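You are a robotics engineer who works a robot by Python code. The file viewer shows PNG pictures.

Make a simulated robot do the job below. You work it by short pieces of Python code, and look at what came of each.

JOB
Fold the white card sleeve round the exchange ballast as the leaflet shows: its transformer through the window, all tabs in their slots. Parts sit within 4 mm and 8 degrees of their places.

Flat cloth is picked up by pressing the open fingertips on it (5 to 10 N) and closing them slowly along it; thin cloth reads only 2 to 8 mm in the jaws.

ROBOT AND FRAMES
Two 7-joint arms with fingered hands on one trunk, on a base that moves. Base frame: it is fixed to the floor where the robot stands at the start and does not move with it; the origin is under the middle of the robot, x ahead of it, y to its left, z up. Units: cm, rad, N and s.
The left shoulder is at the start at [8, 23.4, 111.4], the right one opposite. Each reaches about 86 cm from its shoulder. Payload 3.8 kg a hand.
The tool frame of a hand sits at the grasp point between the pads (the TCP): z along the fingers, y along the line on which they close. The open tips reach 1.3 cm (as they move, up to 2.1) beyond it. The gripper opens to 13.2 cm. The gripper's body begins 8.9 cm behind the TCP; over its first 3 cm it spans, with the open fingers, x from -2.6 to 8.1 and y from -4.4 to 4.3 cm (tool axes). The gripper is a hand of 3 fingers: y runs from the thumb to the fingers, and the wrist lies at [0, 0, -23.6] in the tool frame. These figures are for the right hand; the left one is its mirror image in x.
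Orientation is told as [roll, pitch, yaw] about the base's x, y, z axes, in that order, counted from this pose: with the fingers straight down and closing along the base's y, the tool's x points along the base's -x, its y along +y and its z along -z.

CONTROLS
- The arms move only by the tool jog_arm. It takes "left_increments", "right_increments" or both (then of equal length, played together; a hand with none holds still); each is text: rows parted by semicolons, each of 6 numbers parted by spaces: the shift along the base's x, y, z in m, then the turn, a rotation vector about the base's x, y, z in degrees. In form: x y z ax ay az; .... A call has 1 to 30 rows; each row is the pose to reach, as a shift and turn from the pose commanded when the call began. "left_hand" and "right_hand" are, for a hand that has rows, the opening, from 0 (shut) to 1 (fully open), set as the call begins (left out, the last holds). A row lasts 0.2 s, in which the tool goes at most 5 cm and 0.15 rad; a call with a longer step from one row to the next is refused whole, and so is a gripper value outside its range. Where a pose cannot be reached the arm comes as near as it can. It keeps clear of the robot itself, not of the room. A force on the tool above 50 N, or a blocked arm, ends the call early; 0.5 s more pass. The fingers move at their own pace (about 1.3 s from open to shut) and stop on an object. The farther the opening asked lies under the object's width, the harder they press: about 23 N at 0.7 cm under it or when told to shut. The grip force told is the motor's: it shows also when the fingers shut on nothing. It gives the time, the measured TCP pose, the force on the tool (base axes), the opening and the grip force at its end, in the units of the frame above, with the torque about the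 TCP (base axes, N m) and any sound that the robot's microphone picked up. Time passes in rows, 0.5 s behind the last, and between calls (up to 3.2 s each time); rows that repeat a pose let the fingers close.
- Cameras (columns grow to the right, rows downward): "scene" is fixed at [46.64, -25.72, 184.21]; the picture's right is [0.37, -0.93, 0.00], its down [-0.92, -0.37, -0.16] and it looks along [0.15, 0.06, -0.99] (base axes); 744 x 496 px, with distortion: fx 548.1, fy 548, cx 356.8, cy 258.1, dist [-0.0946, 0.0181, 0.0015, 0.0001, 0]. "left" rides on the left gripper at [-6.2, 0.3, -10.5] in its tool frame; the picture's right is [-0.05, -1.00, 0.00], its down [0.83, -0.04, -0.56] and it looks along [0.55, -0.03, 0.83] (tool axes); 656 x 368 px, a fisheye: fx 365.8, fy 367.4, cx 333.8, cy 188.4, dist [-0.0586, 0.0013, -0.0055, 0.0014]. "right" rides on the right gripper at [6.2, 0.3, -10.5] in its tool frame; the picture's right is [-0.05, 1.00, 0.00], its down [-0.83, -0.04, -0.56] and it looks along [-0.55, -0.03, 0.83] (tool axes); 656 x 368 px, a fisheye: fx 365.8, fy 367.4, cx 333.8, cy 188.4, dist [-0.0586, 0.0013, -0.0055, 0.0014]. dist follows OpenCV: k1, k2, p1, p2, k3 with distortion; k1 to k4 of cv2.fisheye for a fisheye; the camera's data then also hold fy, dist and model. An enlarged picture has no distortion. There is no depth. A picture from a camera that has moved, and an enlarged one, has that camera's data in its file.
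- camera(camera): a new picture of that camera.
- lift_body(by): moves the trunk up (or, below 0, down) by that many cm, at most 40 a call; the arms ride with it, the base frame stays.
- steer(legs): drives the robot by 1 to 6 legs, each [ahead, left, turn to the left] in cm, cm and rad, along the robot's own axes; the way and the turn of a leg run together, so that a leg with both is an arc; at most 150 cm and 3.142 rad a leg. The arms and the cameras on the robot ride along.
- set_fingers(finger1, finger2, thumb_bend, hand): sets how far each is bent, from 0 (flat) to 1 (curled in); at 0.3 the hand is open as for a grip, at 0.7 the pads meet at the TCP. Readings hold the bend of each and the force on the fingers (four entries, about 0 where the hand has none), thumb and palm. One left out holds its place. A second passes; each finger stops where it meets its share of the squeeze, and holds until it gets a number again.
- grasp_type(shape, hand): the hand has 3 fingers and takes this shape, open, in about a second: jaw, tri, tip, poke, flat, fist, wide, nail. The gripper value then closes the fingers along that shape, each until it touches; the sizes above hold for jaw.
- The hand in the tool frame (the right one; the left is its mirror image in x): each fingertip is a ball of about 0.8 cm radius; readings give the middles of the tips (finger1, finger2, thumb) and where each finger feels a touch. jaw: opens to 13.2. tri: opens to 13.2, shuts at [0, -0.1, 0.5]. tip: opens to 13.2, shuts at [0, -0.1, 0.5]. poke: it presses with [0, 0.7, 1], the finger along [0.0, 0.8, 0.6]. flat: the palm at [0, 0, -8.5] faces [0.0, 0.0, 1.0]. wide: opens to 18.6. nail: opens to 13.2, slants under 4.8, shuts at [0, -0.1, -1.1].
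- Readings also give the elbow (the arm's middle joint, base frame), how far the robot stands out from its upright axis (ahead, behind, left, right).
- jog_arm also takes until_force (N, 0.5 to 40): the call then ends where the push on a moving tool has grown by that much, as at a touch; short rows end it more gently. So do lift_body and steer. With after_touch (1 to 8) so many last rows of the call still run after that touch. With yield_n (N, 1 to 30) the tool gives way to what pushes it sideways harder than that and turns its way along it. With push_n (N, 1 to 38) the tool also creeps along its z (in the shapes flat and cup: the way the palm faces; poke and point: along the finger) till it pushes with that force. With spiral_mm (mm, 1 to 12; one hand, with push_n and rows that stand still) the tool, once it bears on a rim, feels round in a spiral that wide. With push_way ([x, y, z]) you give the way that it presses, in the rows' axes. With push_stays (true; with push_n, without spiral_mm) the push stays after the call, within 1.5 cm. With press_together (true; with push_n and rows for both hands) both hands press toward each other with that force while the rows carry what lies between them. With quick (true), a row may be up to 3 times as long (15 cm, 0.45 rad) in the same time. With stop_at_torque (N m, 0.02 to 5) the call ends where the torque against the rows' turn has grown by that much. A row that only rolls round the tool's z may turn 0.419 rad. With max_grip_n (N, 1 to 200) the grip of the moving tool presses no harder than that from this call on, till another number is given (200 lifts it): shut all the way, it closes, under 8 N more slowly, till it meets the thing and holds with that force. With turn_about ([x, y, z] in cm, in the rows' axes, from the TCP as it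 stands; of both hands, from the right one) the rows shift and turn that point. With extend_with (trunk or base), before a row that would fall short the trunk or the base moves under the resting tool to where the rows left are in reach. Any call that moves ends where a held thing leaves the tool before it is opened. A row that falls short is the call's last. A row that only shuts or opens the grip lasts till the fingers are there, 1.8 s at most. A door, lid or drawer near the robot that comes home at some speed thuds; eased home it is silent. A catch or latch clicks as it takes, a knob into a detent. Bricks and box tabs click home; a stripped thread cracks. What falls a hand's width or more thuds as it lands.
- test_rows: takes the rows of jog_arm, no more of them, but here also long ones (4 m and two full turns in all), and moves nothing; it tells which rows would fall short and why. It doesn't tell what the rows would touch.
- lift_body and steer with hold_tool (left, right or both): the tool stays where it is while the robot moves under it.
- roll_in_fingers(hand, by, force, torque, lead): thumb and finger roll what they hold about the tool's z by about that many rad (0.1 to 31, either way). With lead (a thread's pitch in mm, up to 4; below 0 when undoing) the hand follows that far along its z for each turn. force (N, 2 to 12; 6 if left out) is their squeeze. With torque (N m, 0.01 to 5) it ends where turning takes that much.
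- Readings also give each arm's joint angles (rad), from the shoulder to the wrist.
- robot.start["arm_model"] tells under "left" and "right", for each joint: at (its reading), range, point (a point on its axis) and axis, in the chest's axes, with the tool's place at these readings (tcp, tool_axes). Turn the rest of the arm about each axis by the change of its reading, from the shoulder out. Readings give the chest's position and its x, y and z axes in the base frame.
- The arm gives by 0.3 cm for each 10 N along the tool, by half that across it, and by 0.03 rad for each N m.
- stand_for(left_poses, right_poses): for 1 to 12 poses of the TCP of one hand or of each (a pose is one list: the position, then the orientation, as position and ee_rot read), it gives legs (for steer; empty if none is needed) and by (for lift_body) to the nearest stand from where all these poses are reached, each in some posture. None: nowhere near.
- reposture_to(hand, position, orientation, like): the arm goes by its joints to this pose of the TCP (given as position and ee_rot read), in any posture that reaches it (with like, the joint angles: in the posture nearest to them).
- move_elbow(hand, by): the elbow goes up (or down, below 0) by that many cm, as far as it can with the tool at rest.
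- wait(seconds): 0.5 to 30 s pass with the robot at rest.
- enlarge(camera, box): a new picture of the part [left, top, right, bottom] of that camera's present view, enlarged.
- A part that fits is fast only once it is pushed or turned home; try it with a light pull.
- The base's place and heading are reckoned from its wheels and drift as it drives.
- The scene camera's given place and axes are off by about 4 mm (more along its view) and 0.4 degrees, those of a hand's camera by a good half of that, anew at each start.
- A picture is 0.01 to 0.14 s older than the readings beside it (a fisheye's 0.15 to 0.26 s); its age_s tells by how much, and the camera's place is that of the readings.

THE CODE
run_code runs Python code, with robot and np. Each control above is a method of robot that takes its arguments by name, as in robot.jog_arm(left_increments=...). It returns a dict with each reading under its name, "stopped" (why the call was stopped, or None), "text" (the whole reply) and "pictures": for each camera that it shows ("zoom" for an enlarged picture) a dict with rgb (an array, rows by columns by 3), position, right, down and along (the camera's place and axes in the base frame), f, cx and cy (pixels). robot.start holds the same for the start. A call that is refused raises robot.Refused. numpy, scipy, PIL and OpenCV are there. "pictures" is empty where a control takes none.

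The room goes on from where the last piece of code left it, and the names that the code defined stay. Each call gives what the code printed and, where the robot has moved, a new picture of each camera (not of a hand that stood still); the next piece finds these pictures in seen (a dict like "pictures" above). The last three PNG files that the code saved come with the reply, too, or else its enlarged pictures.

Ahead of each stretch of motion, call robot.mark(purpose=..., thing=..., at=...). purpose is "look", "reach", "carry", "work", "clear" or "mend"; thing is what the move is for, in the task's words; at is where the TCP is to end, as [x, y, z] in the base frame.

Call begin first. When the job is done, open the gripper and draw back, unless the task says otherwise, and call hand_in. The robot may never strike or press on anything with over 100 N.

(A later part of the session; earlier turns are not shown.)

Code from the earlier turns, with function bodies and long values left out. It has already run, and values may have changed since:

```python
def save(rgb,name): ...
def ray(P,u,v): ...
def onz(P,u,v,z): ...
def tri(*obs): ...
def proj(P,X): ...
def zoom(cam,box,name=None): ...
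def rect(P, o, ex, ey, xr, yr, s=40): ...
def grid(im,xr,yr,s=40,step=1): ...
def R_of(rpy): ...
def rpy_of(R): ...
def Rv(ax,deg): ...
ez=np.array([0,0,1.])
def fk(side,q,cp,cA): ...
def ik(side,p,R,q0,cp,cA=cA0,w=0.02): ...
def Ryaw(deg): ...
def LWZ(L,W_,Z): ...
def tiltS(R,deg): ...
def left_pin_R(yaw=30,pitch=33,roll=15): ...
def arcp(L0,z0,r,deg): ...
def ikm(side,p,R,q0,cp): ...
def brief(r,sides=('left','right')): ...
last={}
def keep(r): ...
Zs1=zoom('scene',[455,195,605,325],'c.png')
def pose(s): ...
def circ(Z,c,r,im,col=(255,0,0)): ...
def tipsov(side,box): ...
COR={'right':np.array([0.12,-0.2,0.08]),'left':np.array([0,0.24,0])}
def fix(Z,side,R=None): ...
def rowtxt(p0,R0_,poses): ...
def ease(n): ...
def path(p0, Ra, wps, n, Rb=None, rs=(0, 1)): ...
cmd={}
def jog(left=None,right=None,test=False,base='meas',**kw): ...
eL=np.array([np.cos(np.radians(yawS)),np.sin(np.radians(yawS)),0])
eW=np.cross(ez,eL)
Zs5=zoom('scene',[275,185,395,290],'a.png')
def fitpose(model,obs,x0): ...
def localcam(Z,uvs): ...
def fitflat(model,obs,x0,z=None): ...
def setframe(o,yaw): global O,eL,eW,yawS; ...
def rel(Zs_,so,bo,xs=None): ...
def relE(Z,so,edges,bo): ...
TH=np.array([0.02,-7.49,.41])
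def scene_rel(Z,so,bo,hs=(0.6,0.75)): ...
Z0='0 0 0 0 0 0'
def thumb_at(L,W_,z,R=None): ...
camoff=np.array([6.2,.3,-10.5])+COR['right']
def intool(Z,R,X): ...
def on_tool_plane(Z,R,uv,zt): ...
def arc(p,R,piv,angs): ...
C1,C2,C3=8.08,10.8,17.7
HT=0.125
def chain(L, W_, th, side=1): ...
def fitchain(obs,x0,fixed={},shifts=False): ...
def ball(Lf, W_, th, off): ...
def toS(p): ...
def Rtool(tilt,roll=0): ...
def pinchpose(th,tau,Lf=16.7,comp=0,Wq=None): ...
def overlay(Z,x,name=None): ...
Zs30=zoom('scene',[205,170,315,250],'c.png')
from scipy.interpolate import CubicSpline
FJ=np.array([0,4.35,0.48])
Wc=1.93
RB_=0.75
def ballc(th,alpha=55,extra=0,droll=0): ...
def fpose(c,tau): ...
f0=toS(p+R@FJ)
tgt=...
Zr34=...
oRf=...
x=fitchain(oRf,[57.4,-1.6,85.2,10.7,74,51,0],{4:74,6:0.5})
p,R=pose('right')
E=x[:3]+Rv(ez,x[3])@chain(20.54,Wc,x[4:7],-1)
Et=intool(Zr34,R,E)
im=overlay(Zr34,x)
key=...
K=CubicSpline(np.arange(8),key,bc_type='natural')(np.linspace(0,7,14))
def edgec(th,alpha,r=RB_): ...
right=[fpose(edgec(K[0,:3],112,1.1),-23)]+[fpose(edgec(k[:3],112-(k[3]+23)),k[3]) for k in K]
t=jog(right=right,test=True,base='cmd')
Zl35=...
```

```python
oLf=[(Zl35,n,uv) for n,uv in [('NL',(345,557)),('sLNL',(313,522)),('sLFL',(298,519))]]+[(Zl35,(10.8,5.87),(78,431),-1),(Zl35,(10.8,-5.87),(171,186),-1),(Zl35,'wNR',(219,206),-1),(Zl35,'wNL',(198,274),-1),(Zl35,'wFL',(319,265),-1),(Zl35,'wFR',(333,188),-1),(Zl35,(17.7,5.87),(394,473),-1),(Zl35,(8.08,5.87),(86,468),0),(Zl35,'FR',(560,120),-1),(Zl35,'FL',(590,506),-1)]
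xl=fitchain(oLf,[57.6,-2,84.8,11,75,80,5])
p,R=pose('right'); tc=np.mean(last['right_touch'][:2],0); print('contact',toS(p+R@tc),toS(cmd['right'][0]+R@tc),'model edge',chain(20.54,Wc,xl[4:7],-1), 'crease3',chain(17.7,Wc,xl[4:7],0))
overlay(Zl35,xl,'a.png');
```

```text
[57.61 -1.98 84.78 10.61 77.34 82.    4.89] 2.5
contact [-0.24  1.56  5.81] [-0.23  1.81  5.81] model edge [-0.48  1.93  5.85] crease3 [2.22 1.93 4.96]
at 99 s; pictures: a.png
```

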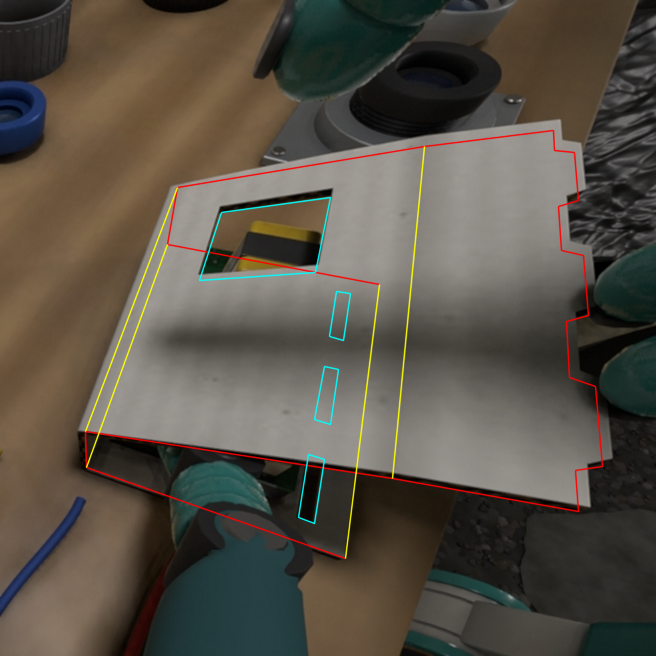

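```python
setframe([57.55,-1.53,85.08],10.7); RB_=0.8
key=np.array([[76.5,83,8],[75,85,16],[74,86,25],[74,86.5,34],[74,86.5,43],[74,86.5,52],[74,86.5,60],[74,86.5,68]],float)
right=[fpose(ballc(k,alpha=62),28) for k in key]
print(toS(cmd['right'][0]+cmd['right'][1]@FJ)); print(np.array([toS(p+R@FJ) for p,R in right]))
robot.mark(purpose='work',thing='card sleeve (fold the front flap down)',at=list(fpose(ballc((74,86.5,108),alpha=62),28)[0]))
r=jog(right=right,base='cmd',until_force=10); brief(r); print(r.get('right_touch'),r.get('left_touch'))
Zr36=fix(zoom('right',[220,0,540,320],'a.png'),'right'); Zl36=fix(zoom('left',[380,0,656,276],'b.png'),'left')
```

```text
[-0.85  1.93  6.52]
[[-0.87  1.93  6.38]
 [-0.9   1.93  5.89]
 [-0.87  1.93  5.43]
 [-0.83  1.93  4.91]
 [-0.7   1.93  4.48]
 [-0.51  1.93  4.08]
 [-0.3   1.93  3.77]
 [-0.06  1.93  3.49]]
t 101.1 stopped None
  left p [67.92, 8.14, 88.58] rot [0.325, -0.977, -1.247] F [-1.0, -0.2, 14.8] M [-0.94, 0.96, -0.03] gap 13.1 grip 0.1
    q [1.288, 1.562, -1.208, 2.241, -2.37, 0.274, -1.087] elbow [38.68, 45.96, 111.3] tips [[-1.29, 7.35, 0.55], [1.2, 7.44, 0.48], [-0.01, -7.44, 0.32]] ff [0.0, 0.0, 0.0, 0.0, 27.5, 0.0]
  right p [60.63, 0.89, 91.2] rot [-0.485, 0.001, 1.761] F [-1.3, -0.1, 1.9] M [-0.03, 0.16, -0.08] gap 7.11 grip 0.0
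    q [2.155, 0.534, -1.496, 2.002, -1.918, 1.426, 1.801] elbow [56.53, -30.01, 118.5] tips [[1.26, 4.23, 0.67], [-1.2, 4.35, 0.53], [0.0, -4.42, 0.53]] ff [2.2, 1.1, 0.0, 0.0, 0.0, 0.0]
[[1.29, 4.09, 1.19], [-1.08, 4.12, 1.25], None] [None, None, [0.52, -8.19, 1.03]]
at 101 s; pictures: scene, right, a.png, b.png
```

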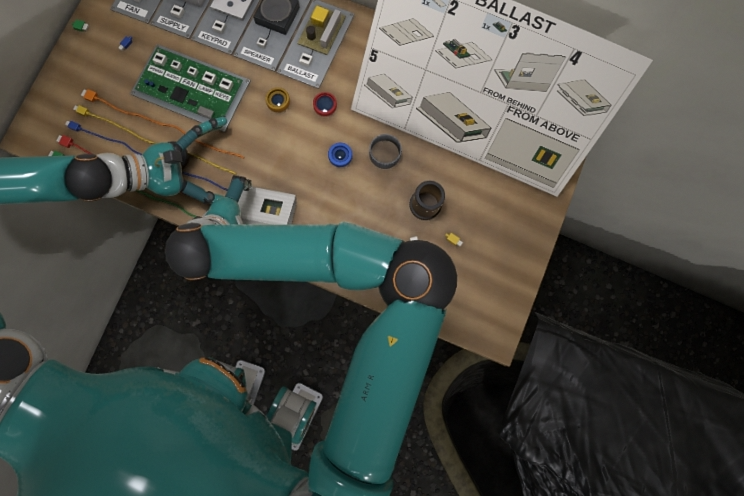

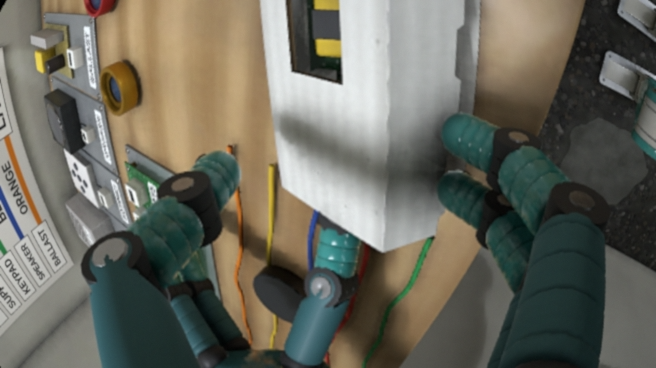

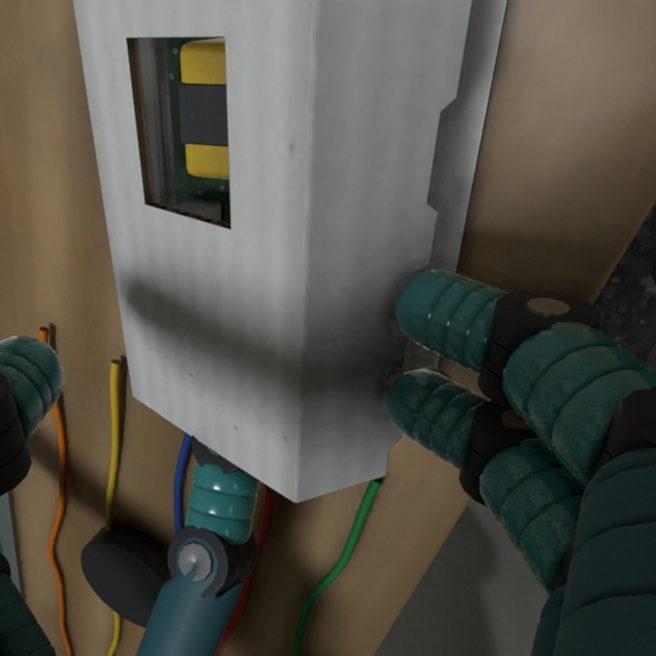

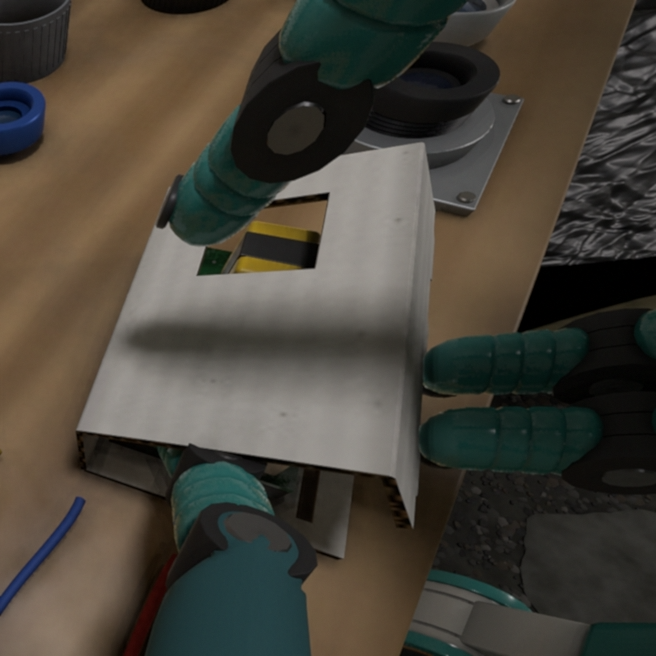

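```python
oLf=[(Zl36,n,uv) for n,uv in [('NL',(344,557)),('sLNL',(312,522)),('sLFL',(297,519))]]+[(Zl36,(10.8,5.87),(77,431),-1),(Zl36,(17.7,-5.87),(424,143),-1),(Zl36,'wNL',(197,276),-1),(Zl36,'wFL',(315,268),-1),(Zl36,'wFR',(329,193),-1),(Zl36,(17.7,5.87),(394,476),-1),(Zl36,(8.08,5.87),(85,468),0),(Zl36,'FL',(414,527),-1)]
xl=fitchain(oLf,[57.6,-2,84.8,11,75,85,65])
oRf=[(Zr36,'wFR',(225,37),-1),(Zr36,'wFL',(231,228),-1),(Zr36,'wNL',(144,203),-1),(Zr36,'wNR',(127,38),-1),(Zr36,'FL',(386,476),-1),(Zr36,(17.7,5.87),(298,503),-1),(Zr36,(10.8,5.87),(133,396),-1),(Zr36,(20.22,-2.73),(441,113),-1),(Zr36,(20.22,-1.13),(427,203),-1),(Zr36,(20.54,-0.95),(438,211),-1),(Zr36,(0,-4.5),(503,25))]
xr=fitchain(oRf[:-1],[57.4,-1.6,85.2,10.7,75,85,65],{4:xl[4]})
p,R=pose('right'); tc=np.mean(last['right_touch'][:2],0); print('contact',toS(p+R@tc),'ball',toS(p+R@FJ),'tip',chain(20.54,Wc,xl[4:7],-1),'crease3',chain(17.7,Wc,xl[4:7],0))
print('by camera',Rv(ez,xr[3]).T@(Zr36['position']+R@(FJ-camoff)-xr[:3]))
```

```text
[57.52 -2.07 84.95 10.9  77.92 82.21 69.31] 1.8
[57.61 -1.58 85.3  10.61 77.92 82.74 69.46] 2.6
contact [0.41 1.69 3.13] ball [-0.15  1.79  3.67] tip [0.22 1.93 2.8 ] crease3 [2.16 1.93 4.88]
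by camera [-0.18  1.79  3.42]
at 101 s; pictures: none, as the robot has not moved
```

```python
key=np.array([[74,86.5,76],[74,86.5,84],[74,86.5,92],[74,86.5,99],[74,86.5,105],[74,86.5,110]],float)
right=[fpose(ballc(k,alpha=62),28) for k in key]
print(np.array([toS(p+R@FJ) for p,R in right]))
r=jog(right=right,base='cmd',until_force=10); brief(r); print(r.get('right_touch'),r.get('left_touch'))
Zr37=fix(zoom('right',[220,0,540,320],'a.png'),'right'); Zl37=fix(zoom('left',[380,0,656,276],'b.png'),'left')
```

```text
[[0.21 1.93 3.27]
 [0.49 1.93 3.09]
 [0.78 1.93 2.96]
 [1.03 1.93 2.88]
 [1.24 1.93 2.83]
 [1.42 1.93 2.82]]
t 102.8 stopped None
  left p [67.94, 8.17, 88.6] rot [0.325, -0.977, -1.247] F [-0.2, -0.5, 16.4] M [-0.89, 1.02, -0.02] gap 13.2 grip 0.3
    q [1.292, 1.562, -1.21, 2.241, -2.367, 0.276, -1.091] elbow [38.41, 46.24, 111.66] tips [[-1.29, 7.35, 0.55], [1.2, 7.44, 0.48], [0.0, -7.42, 0.55]] ff [0.0, 0.0, 0.0, 0.1, 19.8, 0.0]
  right p [62.22, 1.14, 90.37] rot [-0.485, -0.002, 1.762] F [-3.1, -0.3, 1.3] M [-0.01, 0.09, 0.02] gap 7.19 grip 0.0
    q [2.138, 0.531, -1.508, 1.951, -1.934, 1.401, 1.759] elbow [56.58, -29.48, 117.92] tips [[1.21, 4.46, 0.46], [-1.2, 4.35, 0.53], [0.0, -4.42, 0.53]] ff [1.2, 1.6, 0.0, 0.1, 0.1, 0.0]
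[[1.24, 3.78, 0.92], [-1.14, 3.89, 0.89], None] [None, None, [0.5, -8.21, 1.12]]
at 103 s; pictures: scene, right, a.png, b.png
```

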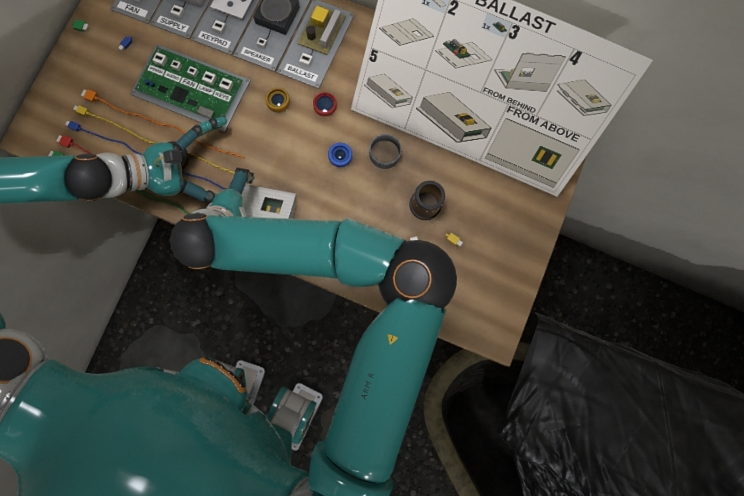

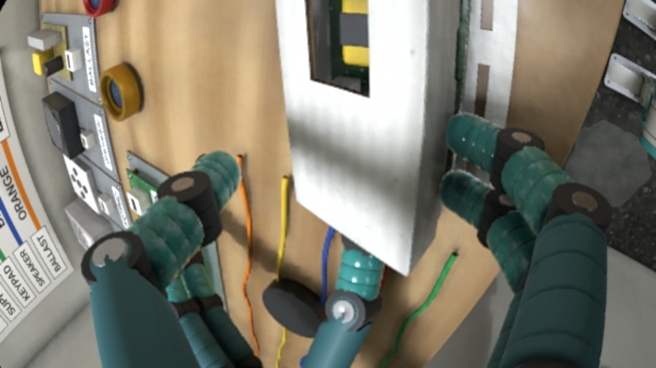

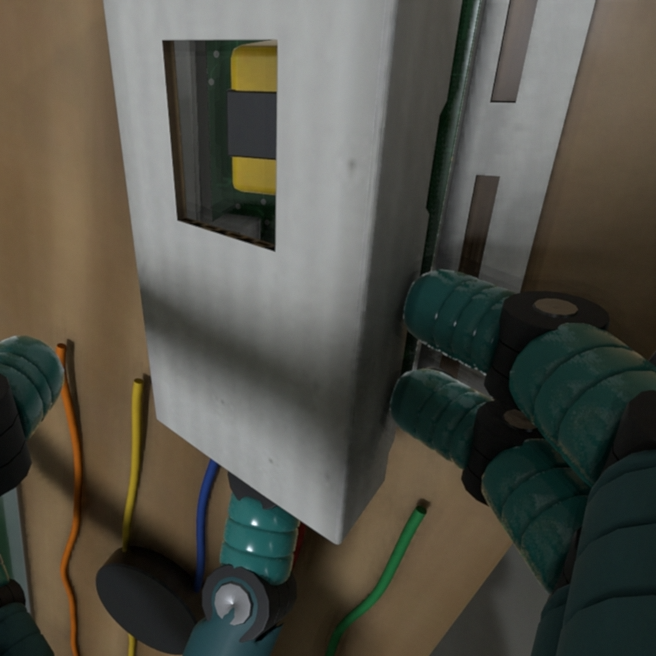

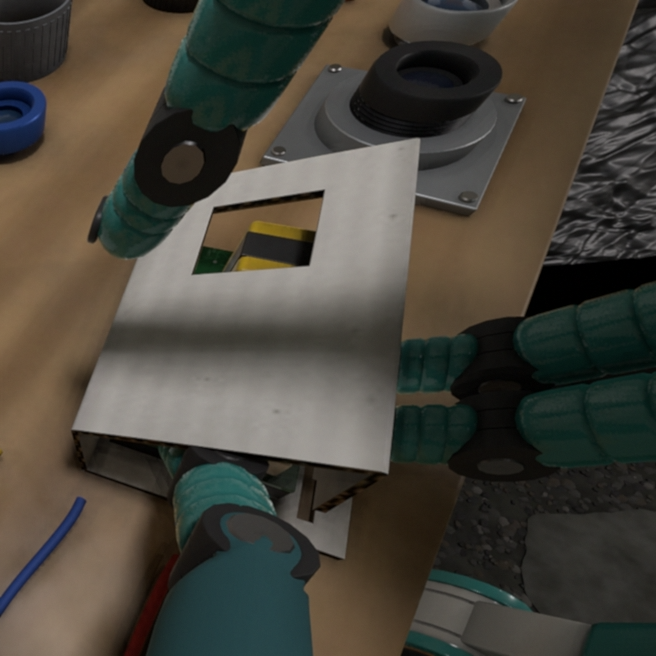

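```python
oLf=[(Zl37,n,uv) for n,uv in [('NL',(345,557)),('sLNL',(313,522)),('sLFL',(298,519))]]+[(Zl37,(10.8,5.87),(73,430),-1),(Zl37,(17.68,-5.87),(419,138),-1),(Zl37,'wNL',(192,274),-1),(Zl37,'wNR',(214,207),-1),(Zl37,'wFL',(309,265),-1),(Zl37,'wFR',(325,190),-1),(Zl37,(17.68,5.87),(388,471),-1),(Zl37,(8.08,5.87),(85,468),0),(Zl37,'FL',(319,513),0)]
xl=fitchain(oLf,[57.6,-2,84.8,11,75,85,105])
oRf=[(Zr37,'wFR',(277,40),-1),(Zr37,'wFL',(275,250),-1),(Zr37,'wNL',(177,220),-1),(Zr37,'wNR',(163,40),-1),(Zr37,'FL',(386,478),-1),(Zr37,(17.72,5.87),(340,544),-1),(Zr37,(10.82,5.87),(157,420),-1),(Zr37,(20.22,-2.73),(438,118),-1),(Zr37,(20.22,-1.13),(426,207),-1),(Zr37,'sRNL',(516,102)),(Zr37,'sRFL',(491,102)),(Zr37,'sMNR',(499,176)),(Zr37,'sMFR',(476,175))]
xr=fitchain(oRf,[57.4,-1.6,85.2,10.7,75,85,105])
p,R=pose('right'); tc=np.mean(last['right_touch'][:2],0); print('contact',toS(p+R@tc),'ball',toS(p+R@FJ),toS(cmd['right'][0]+R@FJ))
for x in (xl,xr): print('tip',chain(20.54,Wc,x[4:7],0),'crease3',chain(17.7,Wc,x[4:7],0),'crease2',chain(10.8,Wc,x[4:7],0))
print('by camera',Rv(ez,xr[3]).T@(Zr37['position']+R@(FJ-camoff)-xr[:3]))
save(np.hstack([overlay(Zl37,xl),overlay(Zr37,xr)]),'a.png')
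```

```text
[ 57.57  -2.02  85.04  11.11  75.03  84.42 105.6 ] 2.5
[ 57.39  -1.55  85.08  10.59  73.66  85.41 103.75] 3.0
contact [2.11 1.7  2.7 ] ball [1.46 1.75 2.84] [1.41 1.92 2.83]
tip [2.08 1.93 2.09] crease3 [2.32 1.93 4.92] crease2 [8.78 1.93 2.5 ]
tip [2.05 1.93 2.13] crease3 [2.4  1.93 4.95] crease2 [8.85 1.93 2.49]
by camera [1.37 1.8  2.75]
at 103 s; pictures: a.png
```

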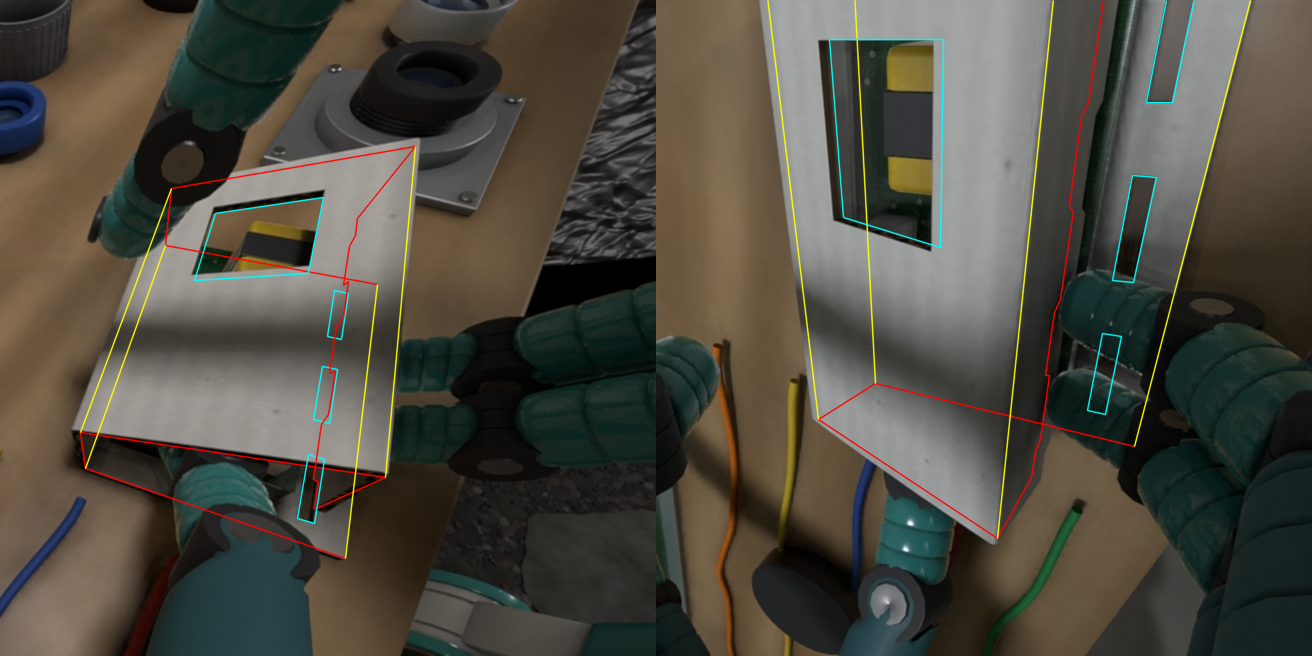

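```python
def tool_ray(Z,uv,p,rpy):
    o,d=ray(Z,*uv); R=R_of(rpy); o=o+np.array([-0.45,-0.2,0]); return R.T@(o-np.array(p)),R.T@d
rs=[tool_ray(Zs1,(335,297),(66.58,-44.03,100),(0,-.003,2.713)),tool_ray(Zs5,(228,100),(63.92,-14.99,94.26),(.002,.006,2.063)),tool_ray(Zs30,(45,465),(61.15,-.16,89.53),(-.81,-.001,1.758))]
A=sum(np.eye(3)-np.outer(d,d) for o,d in rs); b=sum((np.eye(3)-np.outer(d,d))@o for o,d in rs); blk=np.linalg.solve(A,b); print('block centre in tool',blk,[np.linalg.norm(np.cross(blk-o,d)) for o,d in rs])
print('left cam',toS(Zl37['position']))
setframe([57.55,-1.53,85.08],10.7)
def flapball(th,d,r=0.72): 
    c=chain(C3+d,Wc,th,-1); a=np.radians(90-(sum(th)-180)); return c+r*np.array([-np.cos(a),0,np.sin(a)])
THJ=np.array([0,-4.42,0.53])
def walldist(th,c):
    a=np.radians(th[0]); v=np.array([c[0]-C1,c[2]+HT]); return v@[np.sin(a),-np.cos(a)]-HT, v@[np.cos(a),np.sin(a)]
print('now',flapball((74.3,85,104.5),2.22))
d0=2.22
for th,tau in [((75,84,104),21),((76,82.5,103.5),14),((77,81,103),7),((78,79.5,103),0),((80,77,102),-7),((82,74.5,100),-12),((84,72,98),-15),((85,71,96),-15.5)]:
    d=d0-0.75*np.radians((sum(th)-180-83.8)-(tau-28)); c=flapball(th,d); p_,R_=fpose(c,tau); t_=toS(p_+R_@THJ)
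    print(th,tau,round(d,2),c,'thumb',t_,np.round(walldist(th,t_),2),'block',toS(p_+R_@blk),np.linalg.norm(p_+R_@blk-Zl37['position']).round(1))
```

```text
block centre in tool [ -3.93  -0.07 -12.19] [np.float64(0.4651301475355821), np.float64(0.11109824108258834), np.float64(0.4020054303104509)]
left cam [ 8.35 11.91 14.46]
now [1.28 1.93 2.82]
(75, 84, 104) 21 2.14 [1.24 1.93 2.96] thumb [9.45 1.93 6.05] [-0.4   6.32] block [ 0.83  5.86 16.37] 9.8
(76, 82.5, 103.5) 14 2.06 [1.19 1.93 3.12] thumb [9.72 1.93 5.19] [0.18 5.56] block [ 2.42  5.86 16.48] 8.7
(77, 81, 103) 7 1.98 [1.15 1.93 3.28] thumb [9.86 1.93 4.3 ] [0.61 4.72] block [ 3.99  5.86 16.4 ] 7.7
(78, 79.5, 103) 0 1.9 [1.12 1.93 3.44] thumb [9.89 1.93 3.39] [0.92 3.82] block [ 5.54  5.86 16.11] 6.9
(80, 77, 102) -7 1.82 [1.02 1.93 3.62] thumb [9.72 1.93 2.5 ] [1.04 2.87] block [ 6.95  5.86 15.66] 6.3
(82, 74.5, 100) -12 1.79 [0.89 1.93 3.77] thumb [9.46 1.93 1.9 ] [0.96 2.2 ] block [ 7.85  5.86 15.25] 6.1
(84, 72, 98) -15 1.79 [0.76 1.93 3.9 ] thumb [9.21 1.93 1.59] [0.82 1.82] block [ 8.3   5.86 15.  ] 6.1
(85, 71, 96) -15.5 1.81 [0.65 1.93 3.94] thumb [9.09 1.93 1.54] [0.74 1.75] block [ 8.29  5.86 14.96] 6.1
at 103 s; pictures: none, as the robot has not moved
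```

```python
pc,Rc=cmd['right']; dF=toS(pc+Rc@FJ)-flapball((74.3,85,104.5),2.22); dF[1]=0; print(dF)
def droll(th,tau): return d0-0.75*np.radians((sum(th)-180-83.8)-(tau-28))
seq=[((74.6,84.5,104.3),25),((75,84,104),20),((76,82.5,103.5),14),((77,81,103),7),((78,79.5,103),0),((80,77,102),-6),((82,74.5,100),-11),((83.5,72.7,98.5),-14),((84.5,71.5,97),-15.3)]
right=[fpose(flapball(th,droll(th,tau))+dF,tau) for th,tau in seq]
robot.mark(purpose='work',thing='card sleeve (hold flap and rear wall between the fingers)',at=list(right[-1][0]))
t=jog(right=right,test=True,base='cmd')
if 'every row is in reach' in t['text']:
    r=jog(right=right,base='cmd',until_force=8); brief(r); print(r.get('right_touch'),r.get('left_touch'))
    Zr38=fix(zoom('right',[200,0,520,320],'a.png'),'right'); Zl38=fix(zoom('left',[380,0,656,276],'b.png'),'left')
```

```text
[0.14 0.   0.  ]
every row is in reach
right fingertips at the last pose, as now bent (base frame): [[58.2, -0.8, 88.9], [57.7, 1.6, 88.8], [66.3, 2.0, 86.6]]
t 105.0 stopped None
  left p [67.95, 8.15, 88.59] rot [0.322, -0.975, -1.247] F [-1.5, -0.5, 16.3] M [-0.8, 1.03, 0.03] gap 13.14 grip 0.2
    q [1.293, 1.562, -1.211, 2.241, -2.365, 0.278, -1.091] elbow [38.41, 46.24, 111.66] tips [[-1.29, 7.35, 0.55], [1.2, 7.44, 0.48], [-0.05, -7.37, 0.42]] ff [0.1, 0.1, 0.0, 0.0, 16.4, 0.0]
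  right p [62.28, 1.17, 88.38] rot [0.269, -0.003, 1.763] F [-0.2, -0.4, 1.4] M [0.0, 0.0, -0.02] gap 7.07 grip 0.0
    q [2.014, 0.351, -1.374, 1.192, -1.271, 1.641, 1.073] elbow [56.74, -25.07, 112.42] tips [[1.14, 4.37, 0.48], [-1.17, 4.3, 0.54], [-0.02, -4.52, 0.42]] ff [0.8, 0.7, 0.0, 0.0, 1.3, 0.0]
[[1.22, 3.57, 0.52], [-1.21, 3.65, 0.54], [0.02, -3.77, 0.49]] [None, None, [0.48, -8.16, 0.99]]
at 105 s; pictures: scene, right, a.png, b.png
```

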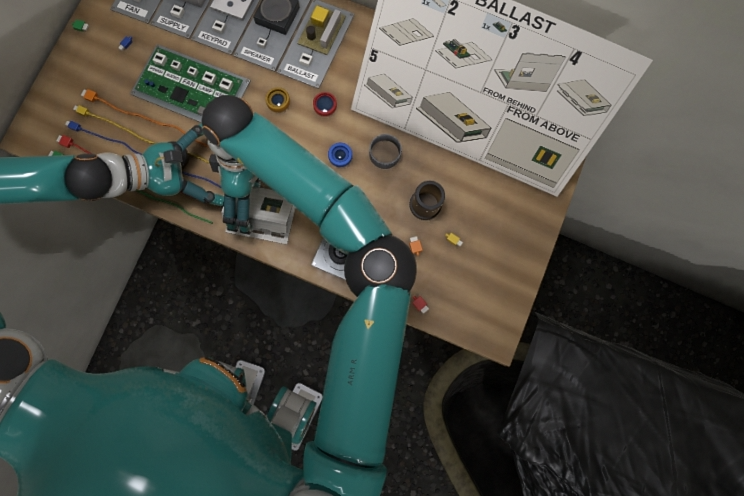

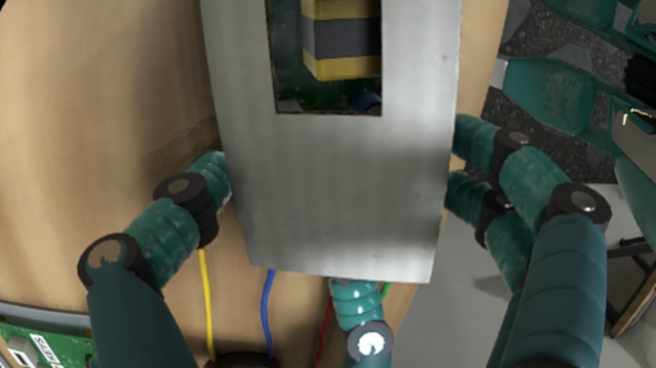

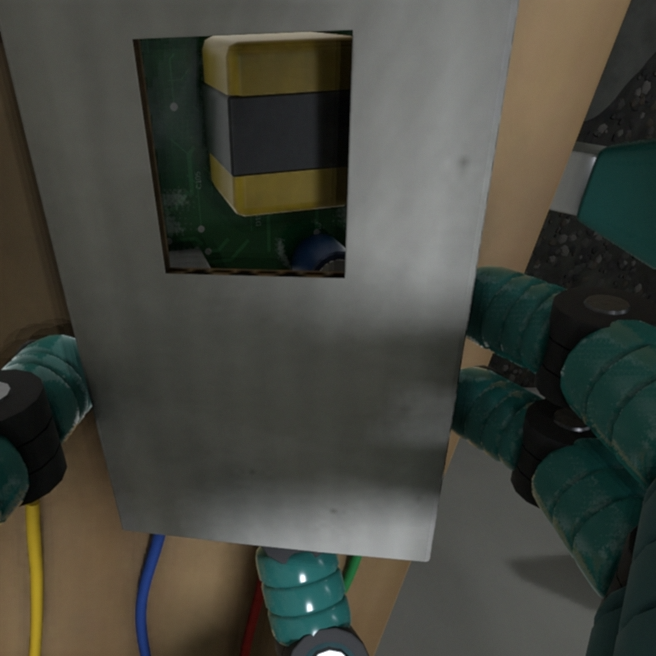

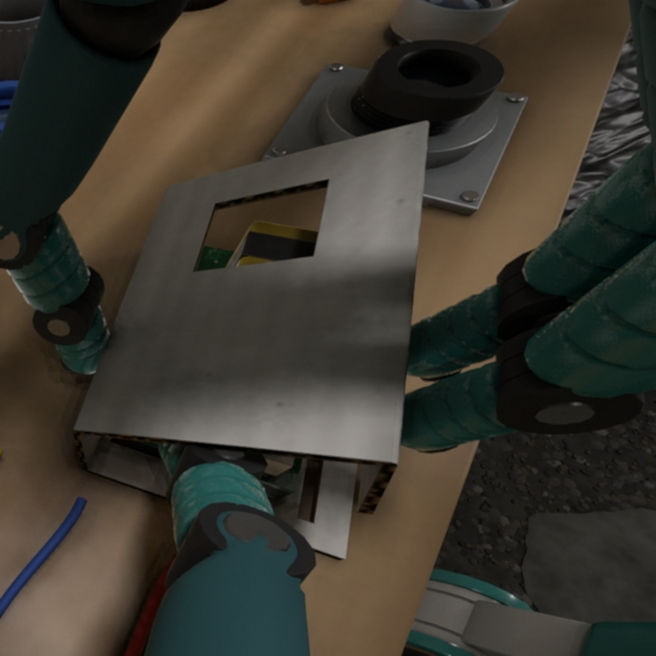

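```python
oLf=[(Zl38,n,uv) for n,uv in [('NL',(346,557)),('sLNL',(314,522)),('sLFL',(298,519))]]+[(Zl38,(10.8,5.87),(74,431),-1),(Zl38,(10.8,-5.87),(169,186),-1),(Zl38,(17.68,-5.87),(428,121),-1),(Zl38,'wNL',(193,271),-1),(Zl38,'wNR',(215,203),-1),(Zl38,'wFL',(314,256),-1),(Zl38,'wFR',(330,179),-1),(Zl38,(17.68,5.87),(396,462),-1),(Zl38,(8.08,5.87),(86,469),0),(Zl38,'FL',(366,512),0)]
xl=fitchain(oLf,[57.6,-2,84.8,11,75,80,95])
oRf=[(Zr38,'wFR',(353,30),-1),(Zr38,'wFL',(346,277),-1),(Zr38,'wNL',(165,273),-1),(Zr38,'wNR',(134,39),-1),(Zr38,(17.68,5.87),(428,561),-1),(Zr38,(10.82,5.87),(122,529),-1)]
xr=fitchain(oRf,[57.4,-1.6,85.2,10.7,75,80,95],{4:xl[4],6:xl[6]})
p,R=pose('right'); tc=np.mean(last['right_touch'][:2],0); print('contact',toS(p+R@tc),'thumb contact',toS(p+R@np.array(last['right_touch'][2])),'ball',toS(p+R@FJ),toS(cmd['right'][0]+R@FJ))
print('tip',chain(20.54,Wc,xl[4:7],0),'crease3',chain(17.7,Wc,xl[4:7],0),'crease2',chain(10.8,Wc,xl[4:7],0))
print('by camera ball',Rv(ez,xr[3]).T@(Zr38['position']+R@(FJ-camoff)-xr[:3]),'thumb',Rv(ez,xr[3]).T@(Zr38['position']+R@(THJ-camoff)-xr[:3]))
Zs38=zoom('scene',[215,175,315,250],'a.png')
```

```text
[57.57 -1.89 84.81 10.75 75.39 80.12 91.09] 2.7
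[57.48 -1.54 85.19 10.51 75.39 80.05 91.09] 4.9
contact [1.53 1.75 3.75] thumb contact [8.65 1.78 1.83] ball [0.83 1.75 3.99] [0.84 1.9  3.93]
tip [1.36 1.93 2.76] crease3 [2.49 1.93 5.37] crease2 [8.77 1.93 2.51]
by camera ball [0.84 1.81 3.83] thumb [9.28 1.89 1.45]
at 105 s; pictures: a.png
```

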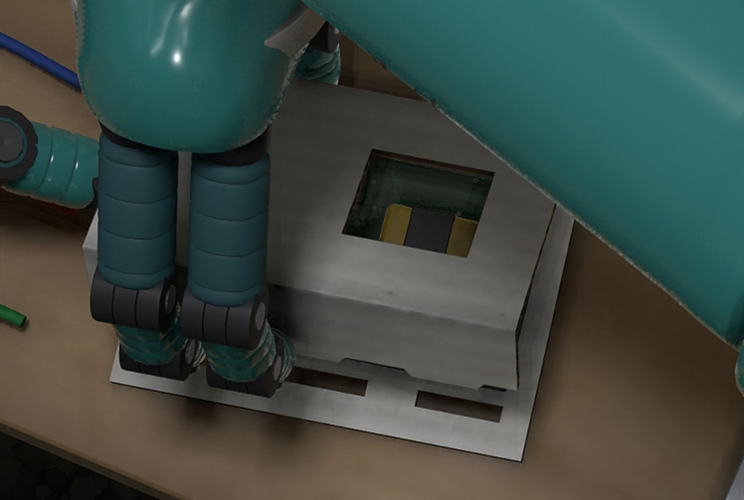

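```python
def relrows(ds): return '; '.join('%.5f %.5f %.5f 0 0 0'%tuple((a*eL+b*eW+c*ez)/100) for a,b,c in ds)
pl,Rl=pose('left'); NAIL=np.array([0.5,-8.25,1.06]); print('nail before',toS(pl+Rl@NAIL))
robot.mark(purpose='work',thing='card sleeve (hold its base by the margin)',at=list(pl+1.4*eW-[0,0,0.4]))
r=keep(robot.jog_arm(left_increments=relrows([(0,0.05,0.4),(0,0.2,0.85),(0,0.7,1.0),(0,1.2,0.95),(0,1.45,0.8)]))); brief(r); print(r.get('left_touch'))
pl,Rl=pose('left'); print('nail',toS(pl+Rl@NAIL))
Zs39=zoom('scene',[215,175,315,250],'a.png'); Zl39=fix(zoom('left',[380,0,656,276],'b.png'),'left')
```

```text
nail before [4.97 3.87 1.07]
t 106.5 stopped None
  left p [67.8, 10.0, 88.68] rot [0.38, -0.946, -1.293] F [0.7, 0.0, 1.0] M [0.0, -0.03, 0.01] gap 13.13 grip 0.0
    q [1.292, 1.609, -1.222, 2.25, -2.358, 0.262, -1.131] elbow [37.57, 46.52, 112.86] tips [[-1.29, 7.35, 0.55], [1.2, 7.44, 0.48], [-0.13, -7.47, 0.39]] ff [0.1, 0.0, 0.1, 0.0, 0.0, 0.0]
  right p [62.28, 1.27, 88.3] rot [0.269, -0.003, 1.763] F [0.2, -0.5, 0.7] M [0.02, 0.0, -0.03] gap 7.12 grip 0.1
    q [2.014, 0.351, -1.374, 1.196, -1.272, 1.639, 1.075] elbow [56.47, -24.94, 112.76] tips [[1.31, 4.4, 0.48], [-1.21, 4.43, 0.46], [0.0, -4.32, 0.42]] ff [1.1, 1.0, 0.0, 0.0, 1.4, 0.0]
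None
nail [5.25 5.79 0.83]
at 106 s; pictures: scene, left, a.png, b.png
```

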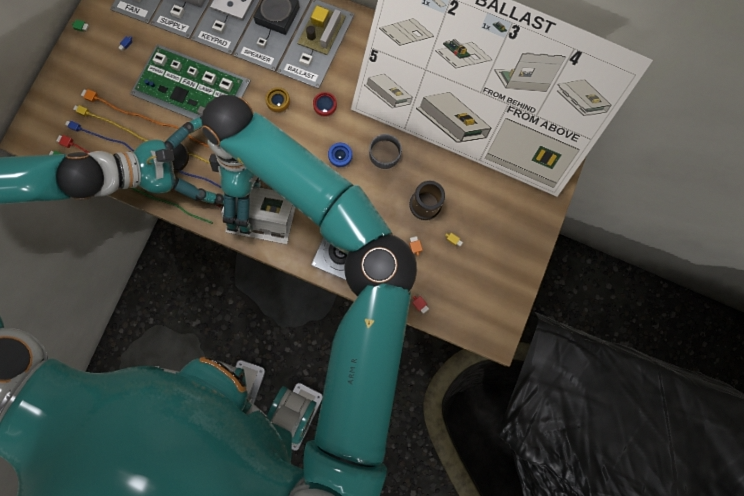

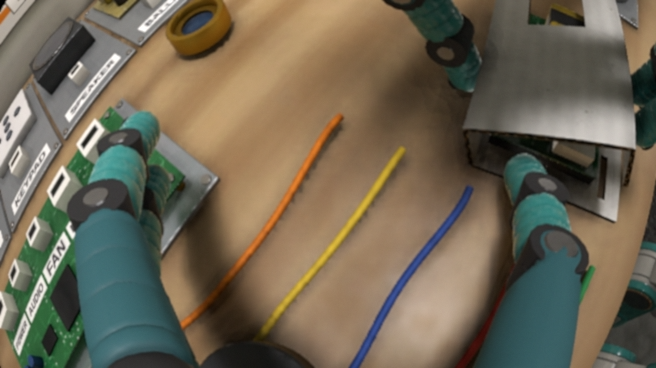

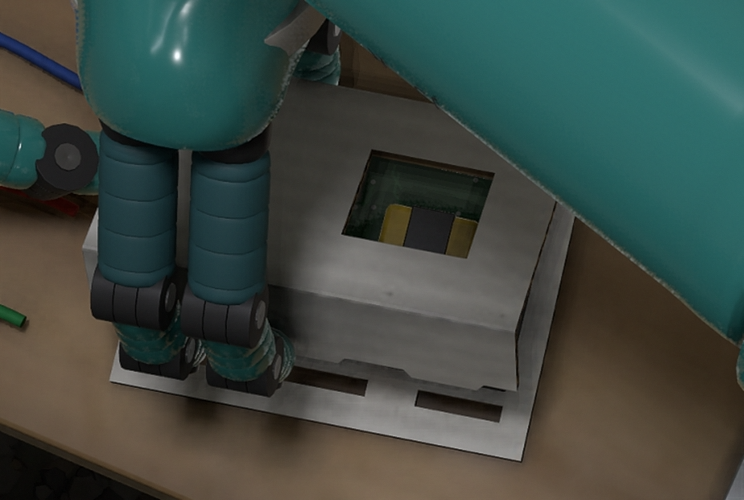

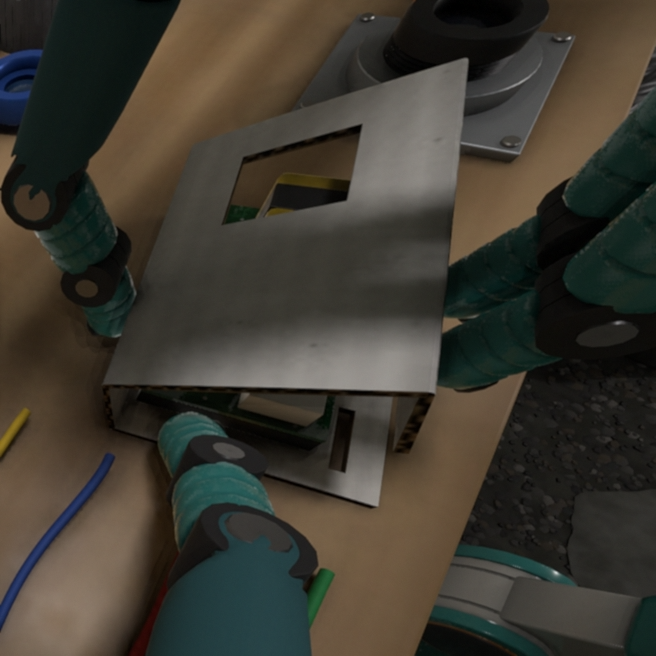

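```python
oLf=[(Zl39,n,uv) for n,uv in [('NL',(379,504)),('sLNL',(346,472)),('sLFL',(330,468)),('sLNR',(355,410))]]+[(Zl39,(10.8,5.87),(103,384),-1),(Zl39,(10.8,-5.87),(193,143),-1),(Zl39,(17.68,-5.87),(467,58),-1),(Zl39,'wNL',(222,224),-1),(Zl39,'wNR',(243,156),-1),(Zl39,'wFL',(346,199),-1),(Zl39,'wFR',(362,123),-1),(Zl39,(17.68,5.87),(435,391),-1),(Zl39,(8.08,5.87),(113,427),0),(Zl39,'FL',(402,453),0)]
xl=fitchain(oLf,[57.6,-2,84.8,11,75,80,91])
camL=np.array([-6.2,.3,-10.5])+COR['left']
def left_in_sleeve(Z,x,pt): R=pose('left')[1]; return Rv(ez,x[3]).T@(Z['position']+R@(np.array(pt)-camL)-x[:3])
print('nail',left_in_sleeve(Zl39,xl,NAIL),'ball',left_in_sleeve(Zl39,xl,TH))
im=overlay(Zl39,xl); circ(Zl39,Zl39['position']+Rl@(TH-camL),0.8,im); save(im,'a.png')
print('ballast NR corner top', Rv(ez,xl[3]).T@(onz(Zl39,329,436,xl[2]+0.7)-xl[:3]))
```

```text
[57.7  -1.92 85.   10.9  76.37 79.76 90.54] 2.0
nail [5.26 5.94 0.89] ball [5.69 6.41 1.79]
ballast NR corner top [1.88 4.4  0.7 ]
at 106 s; pictures: a.png
```

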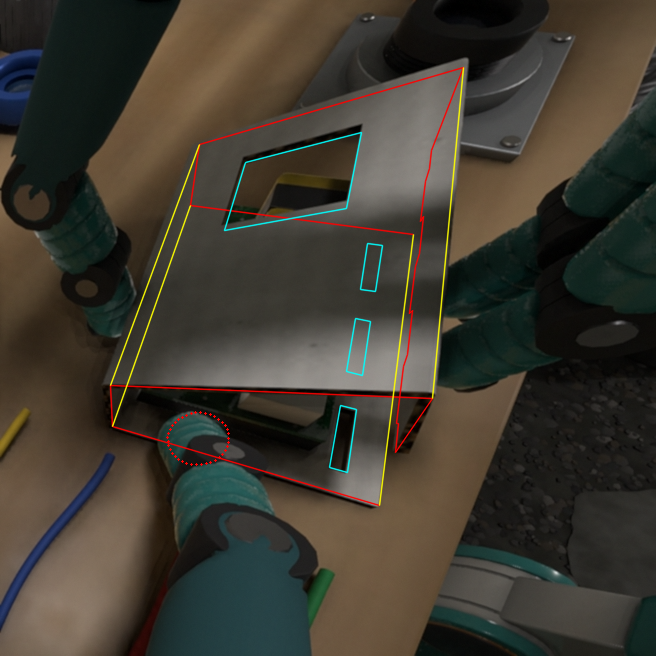

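```python
r=keep(robot.jog_arm(left_increments=relrows([(0,-0.25,-0.2),(0,-0.42,-0.45)]+[(0,-0.42,-z) for z in np.arange(0.58,1.5,0.12)]),until_force=3)); brief(r,['left']); print(r.get('left_touch'))
r=keep(robot.jog_arm(left_increments=';'.join([Z0]*4),push_n=8,push_way=[0,0,-1],push_stays=True)); brief(r); print(r.get('left_touch'))
pl,Rl=pose('left'); print('nail',toS(pl+Rl@NAIL))
Zl40=fix(zoom('left',[380,0,656,276],'b.png'),'left')
```

```text
t 108.1 stopped stopped in row 6 (left hand): the force on the tool changed by as much as was asked; the commanded pose now lies on the row's line, as far along as the tool got
  left p [67.84, 9.4, 88.04] rot [0.376, -0.948, -1.291] F [0.1, 0.0, 1.4] M [-0.03, 0.05, -0.01] gap 13.21 grip 0.0
    q [1.265, 1.587, -1.201, 2.244, -2.389, 0.276, -1.112] elbow [37.92, 46.56, 111.82] tips [[-1.29, 7.35, 0.55], [1.2, 7.44, 0.48], [-0.13, -7.47, 0.39]] ff [0.1, 0.0, 0.0, 0.1, 0.7, 0.1]
[None, None, [0.46, -8.43, 1.12]]
t 109.1 stopped None
  left p [67.81, 9.43, 88.01] rot [0.354, -0.956, -1.275] F [0.2, 1.7, 7.2] M [-0.31, 0.47, -0.09] gap 13.21 grip 0.1
    q [1.272, 1.585, -1.215, 2.236, -2.368, 0.258, -1.122] elbow [37.93, 46.42, 111.9] tips [[-1.29, 7.35, 0.55], [1.2, 7.44, 0.48], [-0.13, -7.47, 0.39]] ff [0.1, 0.0, 0.0, 0.0, 7.8, 0.1]
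  right p [62.25, 1.27, 88.26] rot [0.269, -0.003, 1.763] F [-0.3, -0.1, 0.1] M [0.0, 0.01, -0.02] gap 7.03 grip 0.1
    q [2.014, 0.351, -1.374, 1.194, -1.272, 1.639, 1.073] elbow [57.06, -24.87, 112.29] tips [[1.13, 4.3, 0.6], [-1.17, 4.32, 0.51], [-0.08, -4.37, 0.44]] ff [1.0, 1.1, 0.0, 0.1, 2.2, 0.1]
[None, None, [0.47, -8.35, 1.13]]
nail [5.1  5.22 0.3 ]
at 109 s; pictures: scene, left, b.png
```

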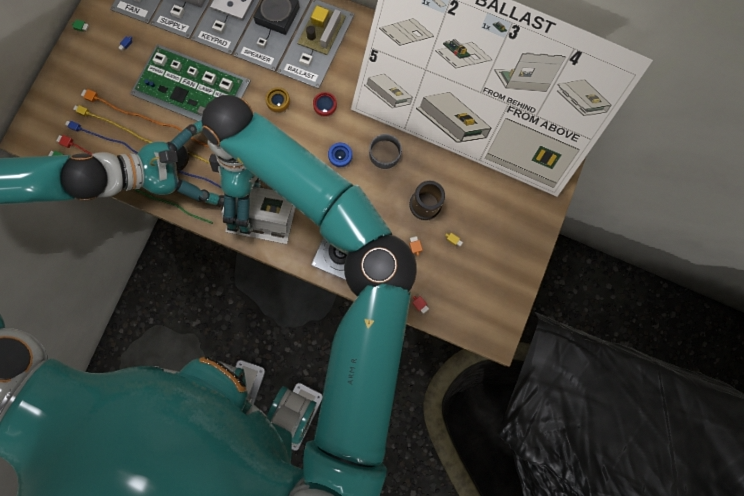

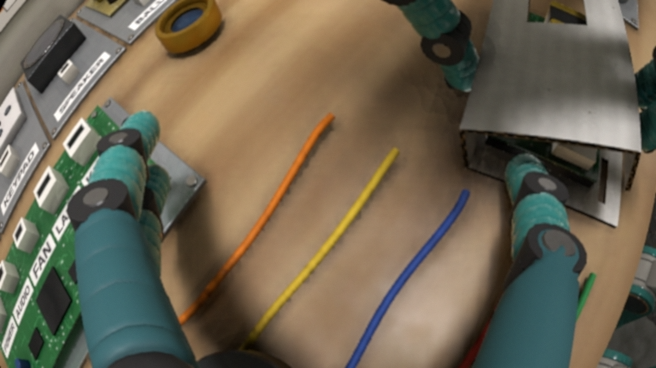

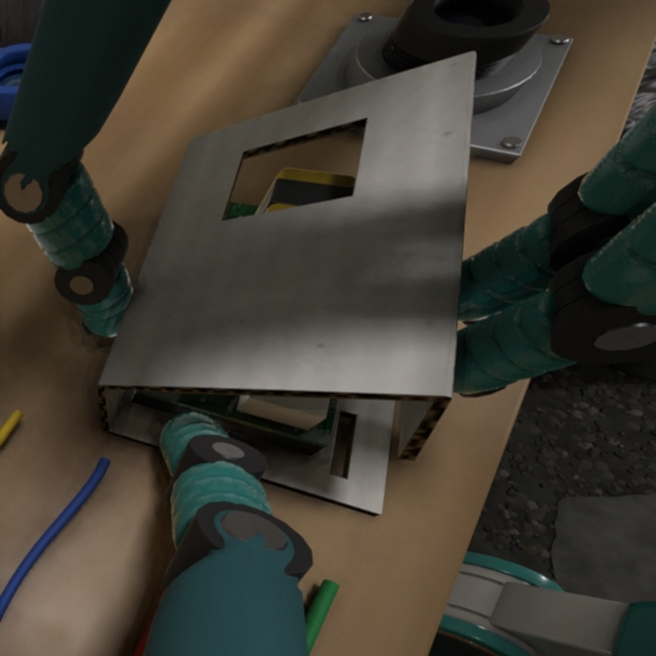

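```python
from scipy.optimize import brentq
pc,Rc=cmd['right']; th_now=(76,80,91); tau0=-15.3; d1=1.87
b0=flapball(th_now,d1); dF=toS(pc+Rc@FJ)-b0; dF[1]=0; t0=toS(pc+Rc@THJ)-dF; wd0,ws0=walldist(th_now,t0); print(dF,b0,t0,wd0,ws0)
span=np.linalg.norm(THJ-FJ)
def straddle(th1,beta):
    a=np.radians(th1); tau=tau0
    for _ in range(4):
        s=ws0+0.75*np.radians((tau-tau0)-(th1-76))*(-1)
        t=np.array([C1+s*np.cos(a)+(wd0+HT)*np.sin(a),Wc,-HT+s*np.sin(a)-(wd0+HT)*np.cos(a)])
        def g(t3):
            th=(th1,180-beta-th1,t3); d=d1-0.75*np.radians((t3-beta-67)-(tau-tau0)); return flapball(th,d),th,d
        t3=brentq(lambda t3:np.linalg.norm(g(t3)[0]-t)-span,60,125); b,th,d=g(t3)
        tau=np.degrees(np.arctan2(t[2]-b[2],t[0]-b[0]))+0.33
    return b,tau,th,d,t
for th1,beta in [(76,24),(80,23),(84,21),(87,18.5),(89,15.5),(90,12.5),(90,9.5),(90,7),(90,4),(90,2),(90,0)]:
    b,tau,th,d,t=straddle(th1,beta); print(np.round(th,1),round(tau,1),round(d,2),'ball',b[[0,2]],'thumb',t[[0,2]],'tip',chain(20.54,0,th,0)[[0,2]])
right=[]
for th1,beta in [(78,23.5),(81,22.5),(84,21),(87,18.5),(89,15.5),(90,12.5),(90,9.5),(90,7)]:
    b,tau,th,d,t=straddle(th1,beta); right.append(fpose(b+dF,tau))
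robot.mark(purpose='work',thing='card sleeve (close the top, transformer through the window)',at=list(right[-1][0]))
r=jog(right=right,base='cmd',until_force=6); brief(r); print(r.get('right_touch'),r.get('left_touch'))
Zr41=fix(zoom('right',[200,0,520,320],'a.png'),'right'); Zl41=fix(zoom('left',[420,0,656,250],'b.png'),'left'); Zs41=zoom('scene',[215,175,315,250],'c.png')
```

```text
[-0.09  0.   -0.01] [0.93 1.93 3.93] [9.37 1.93 1.57] 0.7193057238690631 1.9544273060484807
[76. 80. 91.] -15.3 1.87 ball [0.93 3.93] thumb [9.37 1.57] tip [1.32 2.71]
[80.  77.  92.1] -13.7 1.86 ball [0.75 3.81] thumb [9.26 1.68] tip [1.19 2.6 ]
[84.  75.  92.8] -11.3 1.86 ball [0.54 3.55] thumb [9.13 1.78] tip [1.04 2.35]
[87.  74.5 93. ] -8.7 1.86 ball [0.37 3.22] thumb [9.03 1.84] tip [0.92 2.04]
[89.  75.5 92.6] -5.9 1.86 ball [0.24 2.81] thumb [8.96 1.86] tip [0.85 1.67]
[90.  77.5 92. ] -3.3 1.86 ball [0.17 2.41] thumb [8.92 1.86] tip [0.82 1.3 ]
[90.  80.5 90.8] -0.9 1.87 ball [0.16 2.01] thumb [8.92 1.82] tip [0.84 0.93]
[90.  83.  89.7] 1.1 1.88 ball [0.15 1.68] thumb [8.92 1.8 ] tip [0.87 0.62]
[90.  86.  88.3] 3.5 1.89 ball [0.17 1.28] thumb [8.92 1.77] tip [0.91 0.25]
[90.  88.  87.2] 5.1 1.9 ball [0.18 1.01] thumb [8.92 1.75] tip [0.95 0.01]
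[90.  90.  86.1] 6.7 1.91 ball [0.21 0.75] thumb [8.92 1.72] tip [ 0.99 -0.24]
t 111.7 stopped None
  left p [67.82, 9.42, 88.01] rot [0.354, -0.956, -1.273] F [0.0, 1.3, 7.6] M [-0.34, 0.47, -0.09] gap 13.21 grip 0.2
    q [1.272, 1.585, -1.213, 2.238, -2.368, 0.26, -1.122] elbow [37.93, 46.42, 111.9] tips [[-1.29, 7.35, 0.55], [1.2, 7.44, 0.48], [-0.13, -7.47, 0.39]] ff [0.1, 0.0, 0.1, 0.0, 7.6, 0.0]
  right p [61.49, 1.15, 87.31] rot [-0.015, -0.002, 1.761] F [0.5, 0.2, 0.1] M [-0.02, 0.02, 0.04] gap 7.03 grip 0.0
    q [2.035, 0.464, -1.424, 1.573, -1.499, 1.447, 1.342] elbow [57.08, -28.09, 114.31] tips [[1.13, 4.3, 0.6], [-1.17, 4.32, 0.51], [-0.08, -4.37, 0.44]] ff [1.1, 0.6, 0.0, 0.0, 2.4, 0.1]
[[1.21, 3.62, 0.59], [-1.11, 3.57, 0.62], [0.07, -3.72, 0.44]] [None, None, [0.49, -8.35, 1.12]]
at 112 s; pictures: scene, right, a.png, b.png, c.png
```

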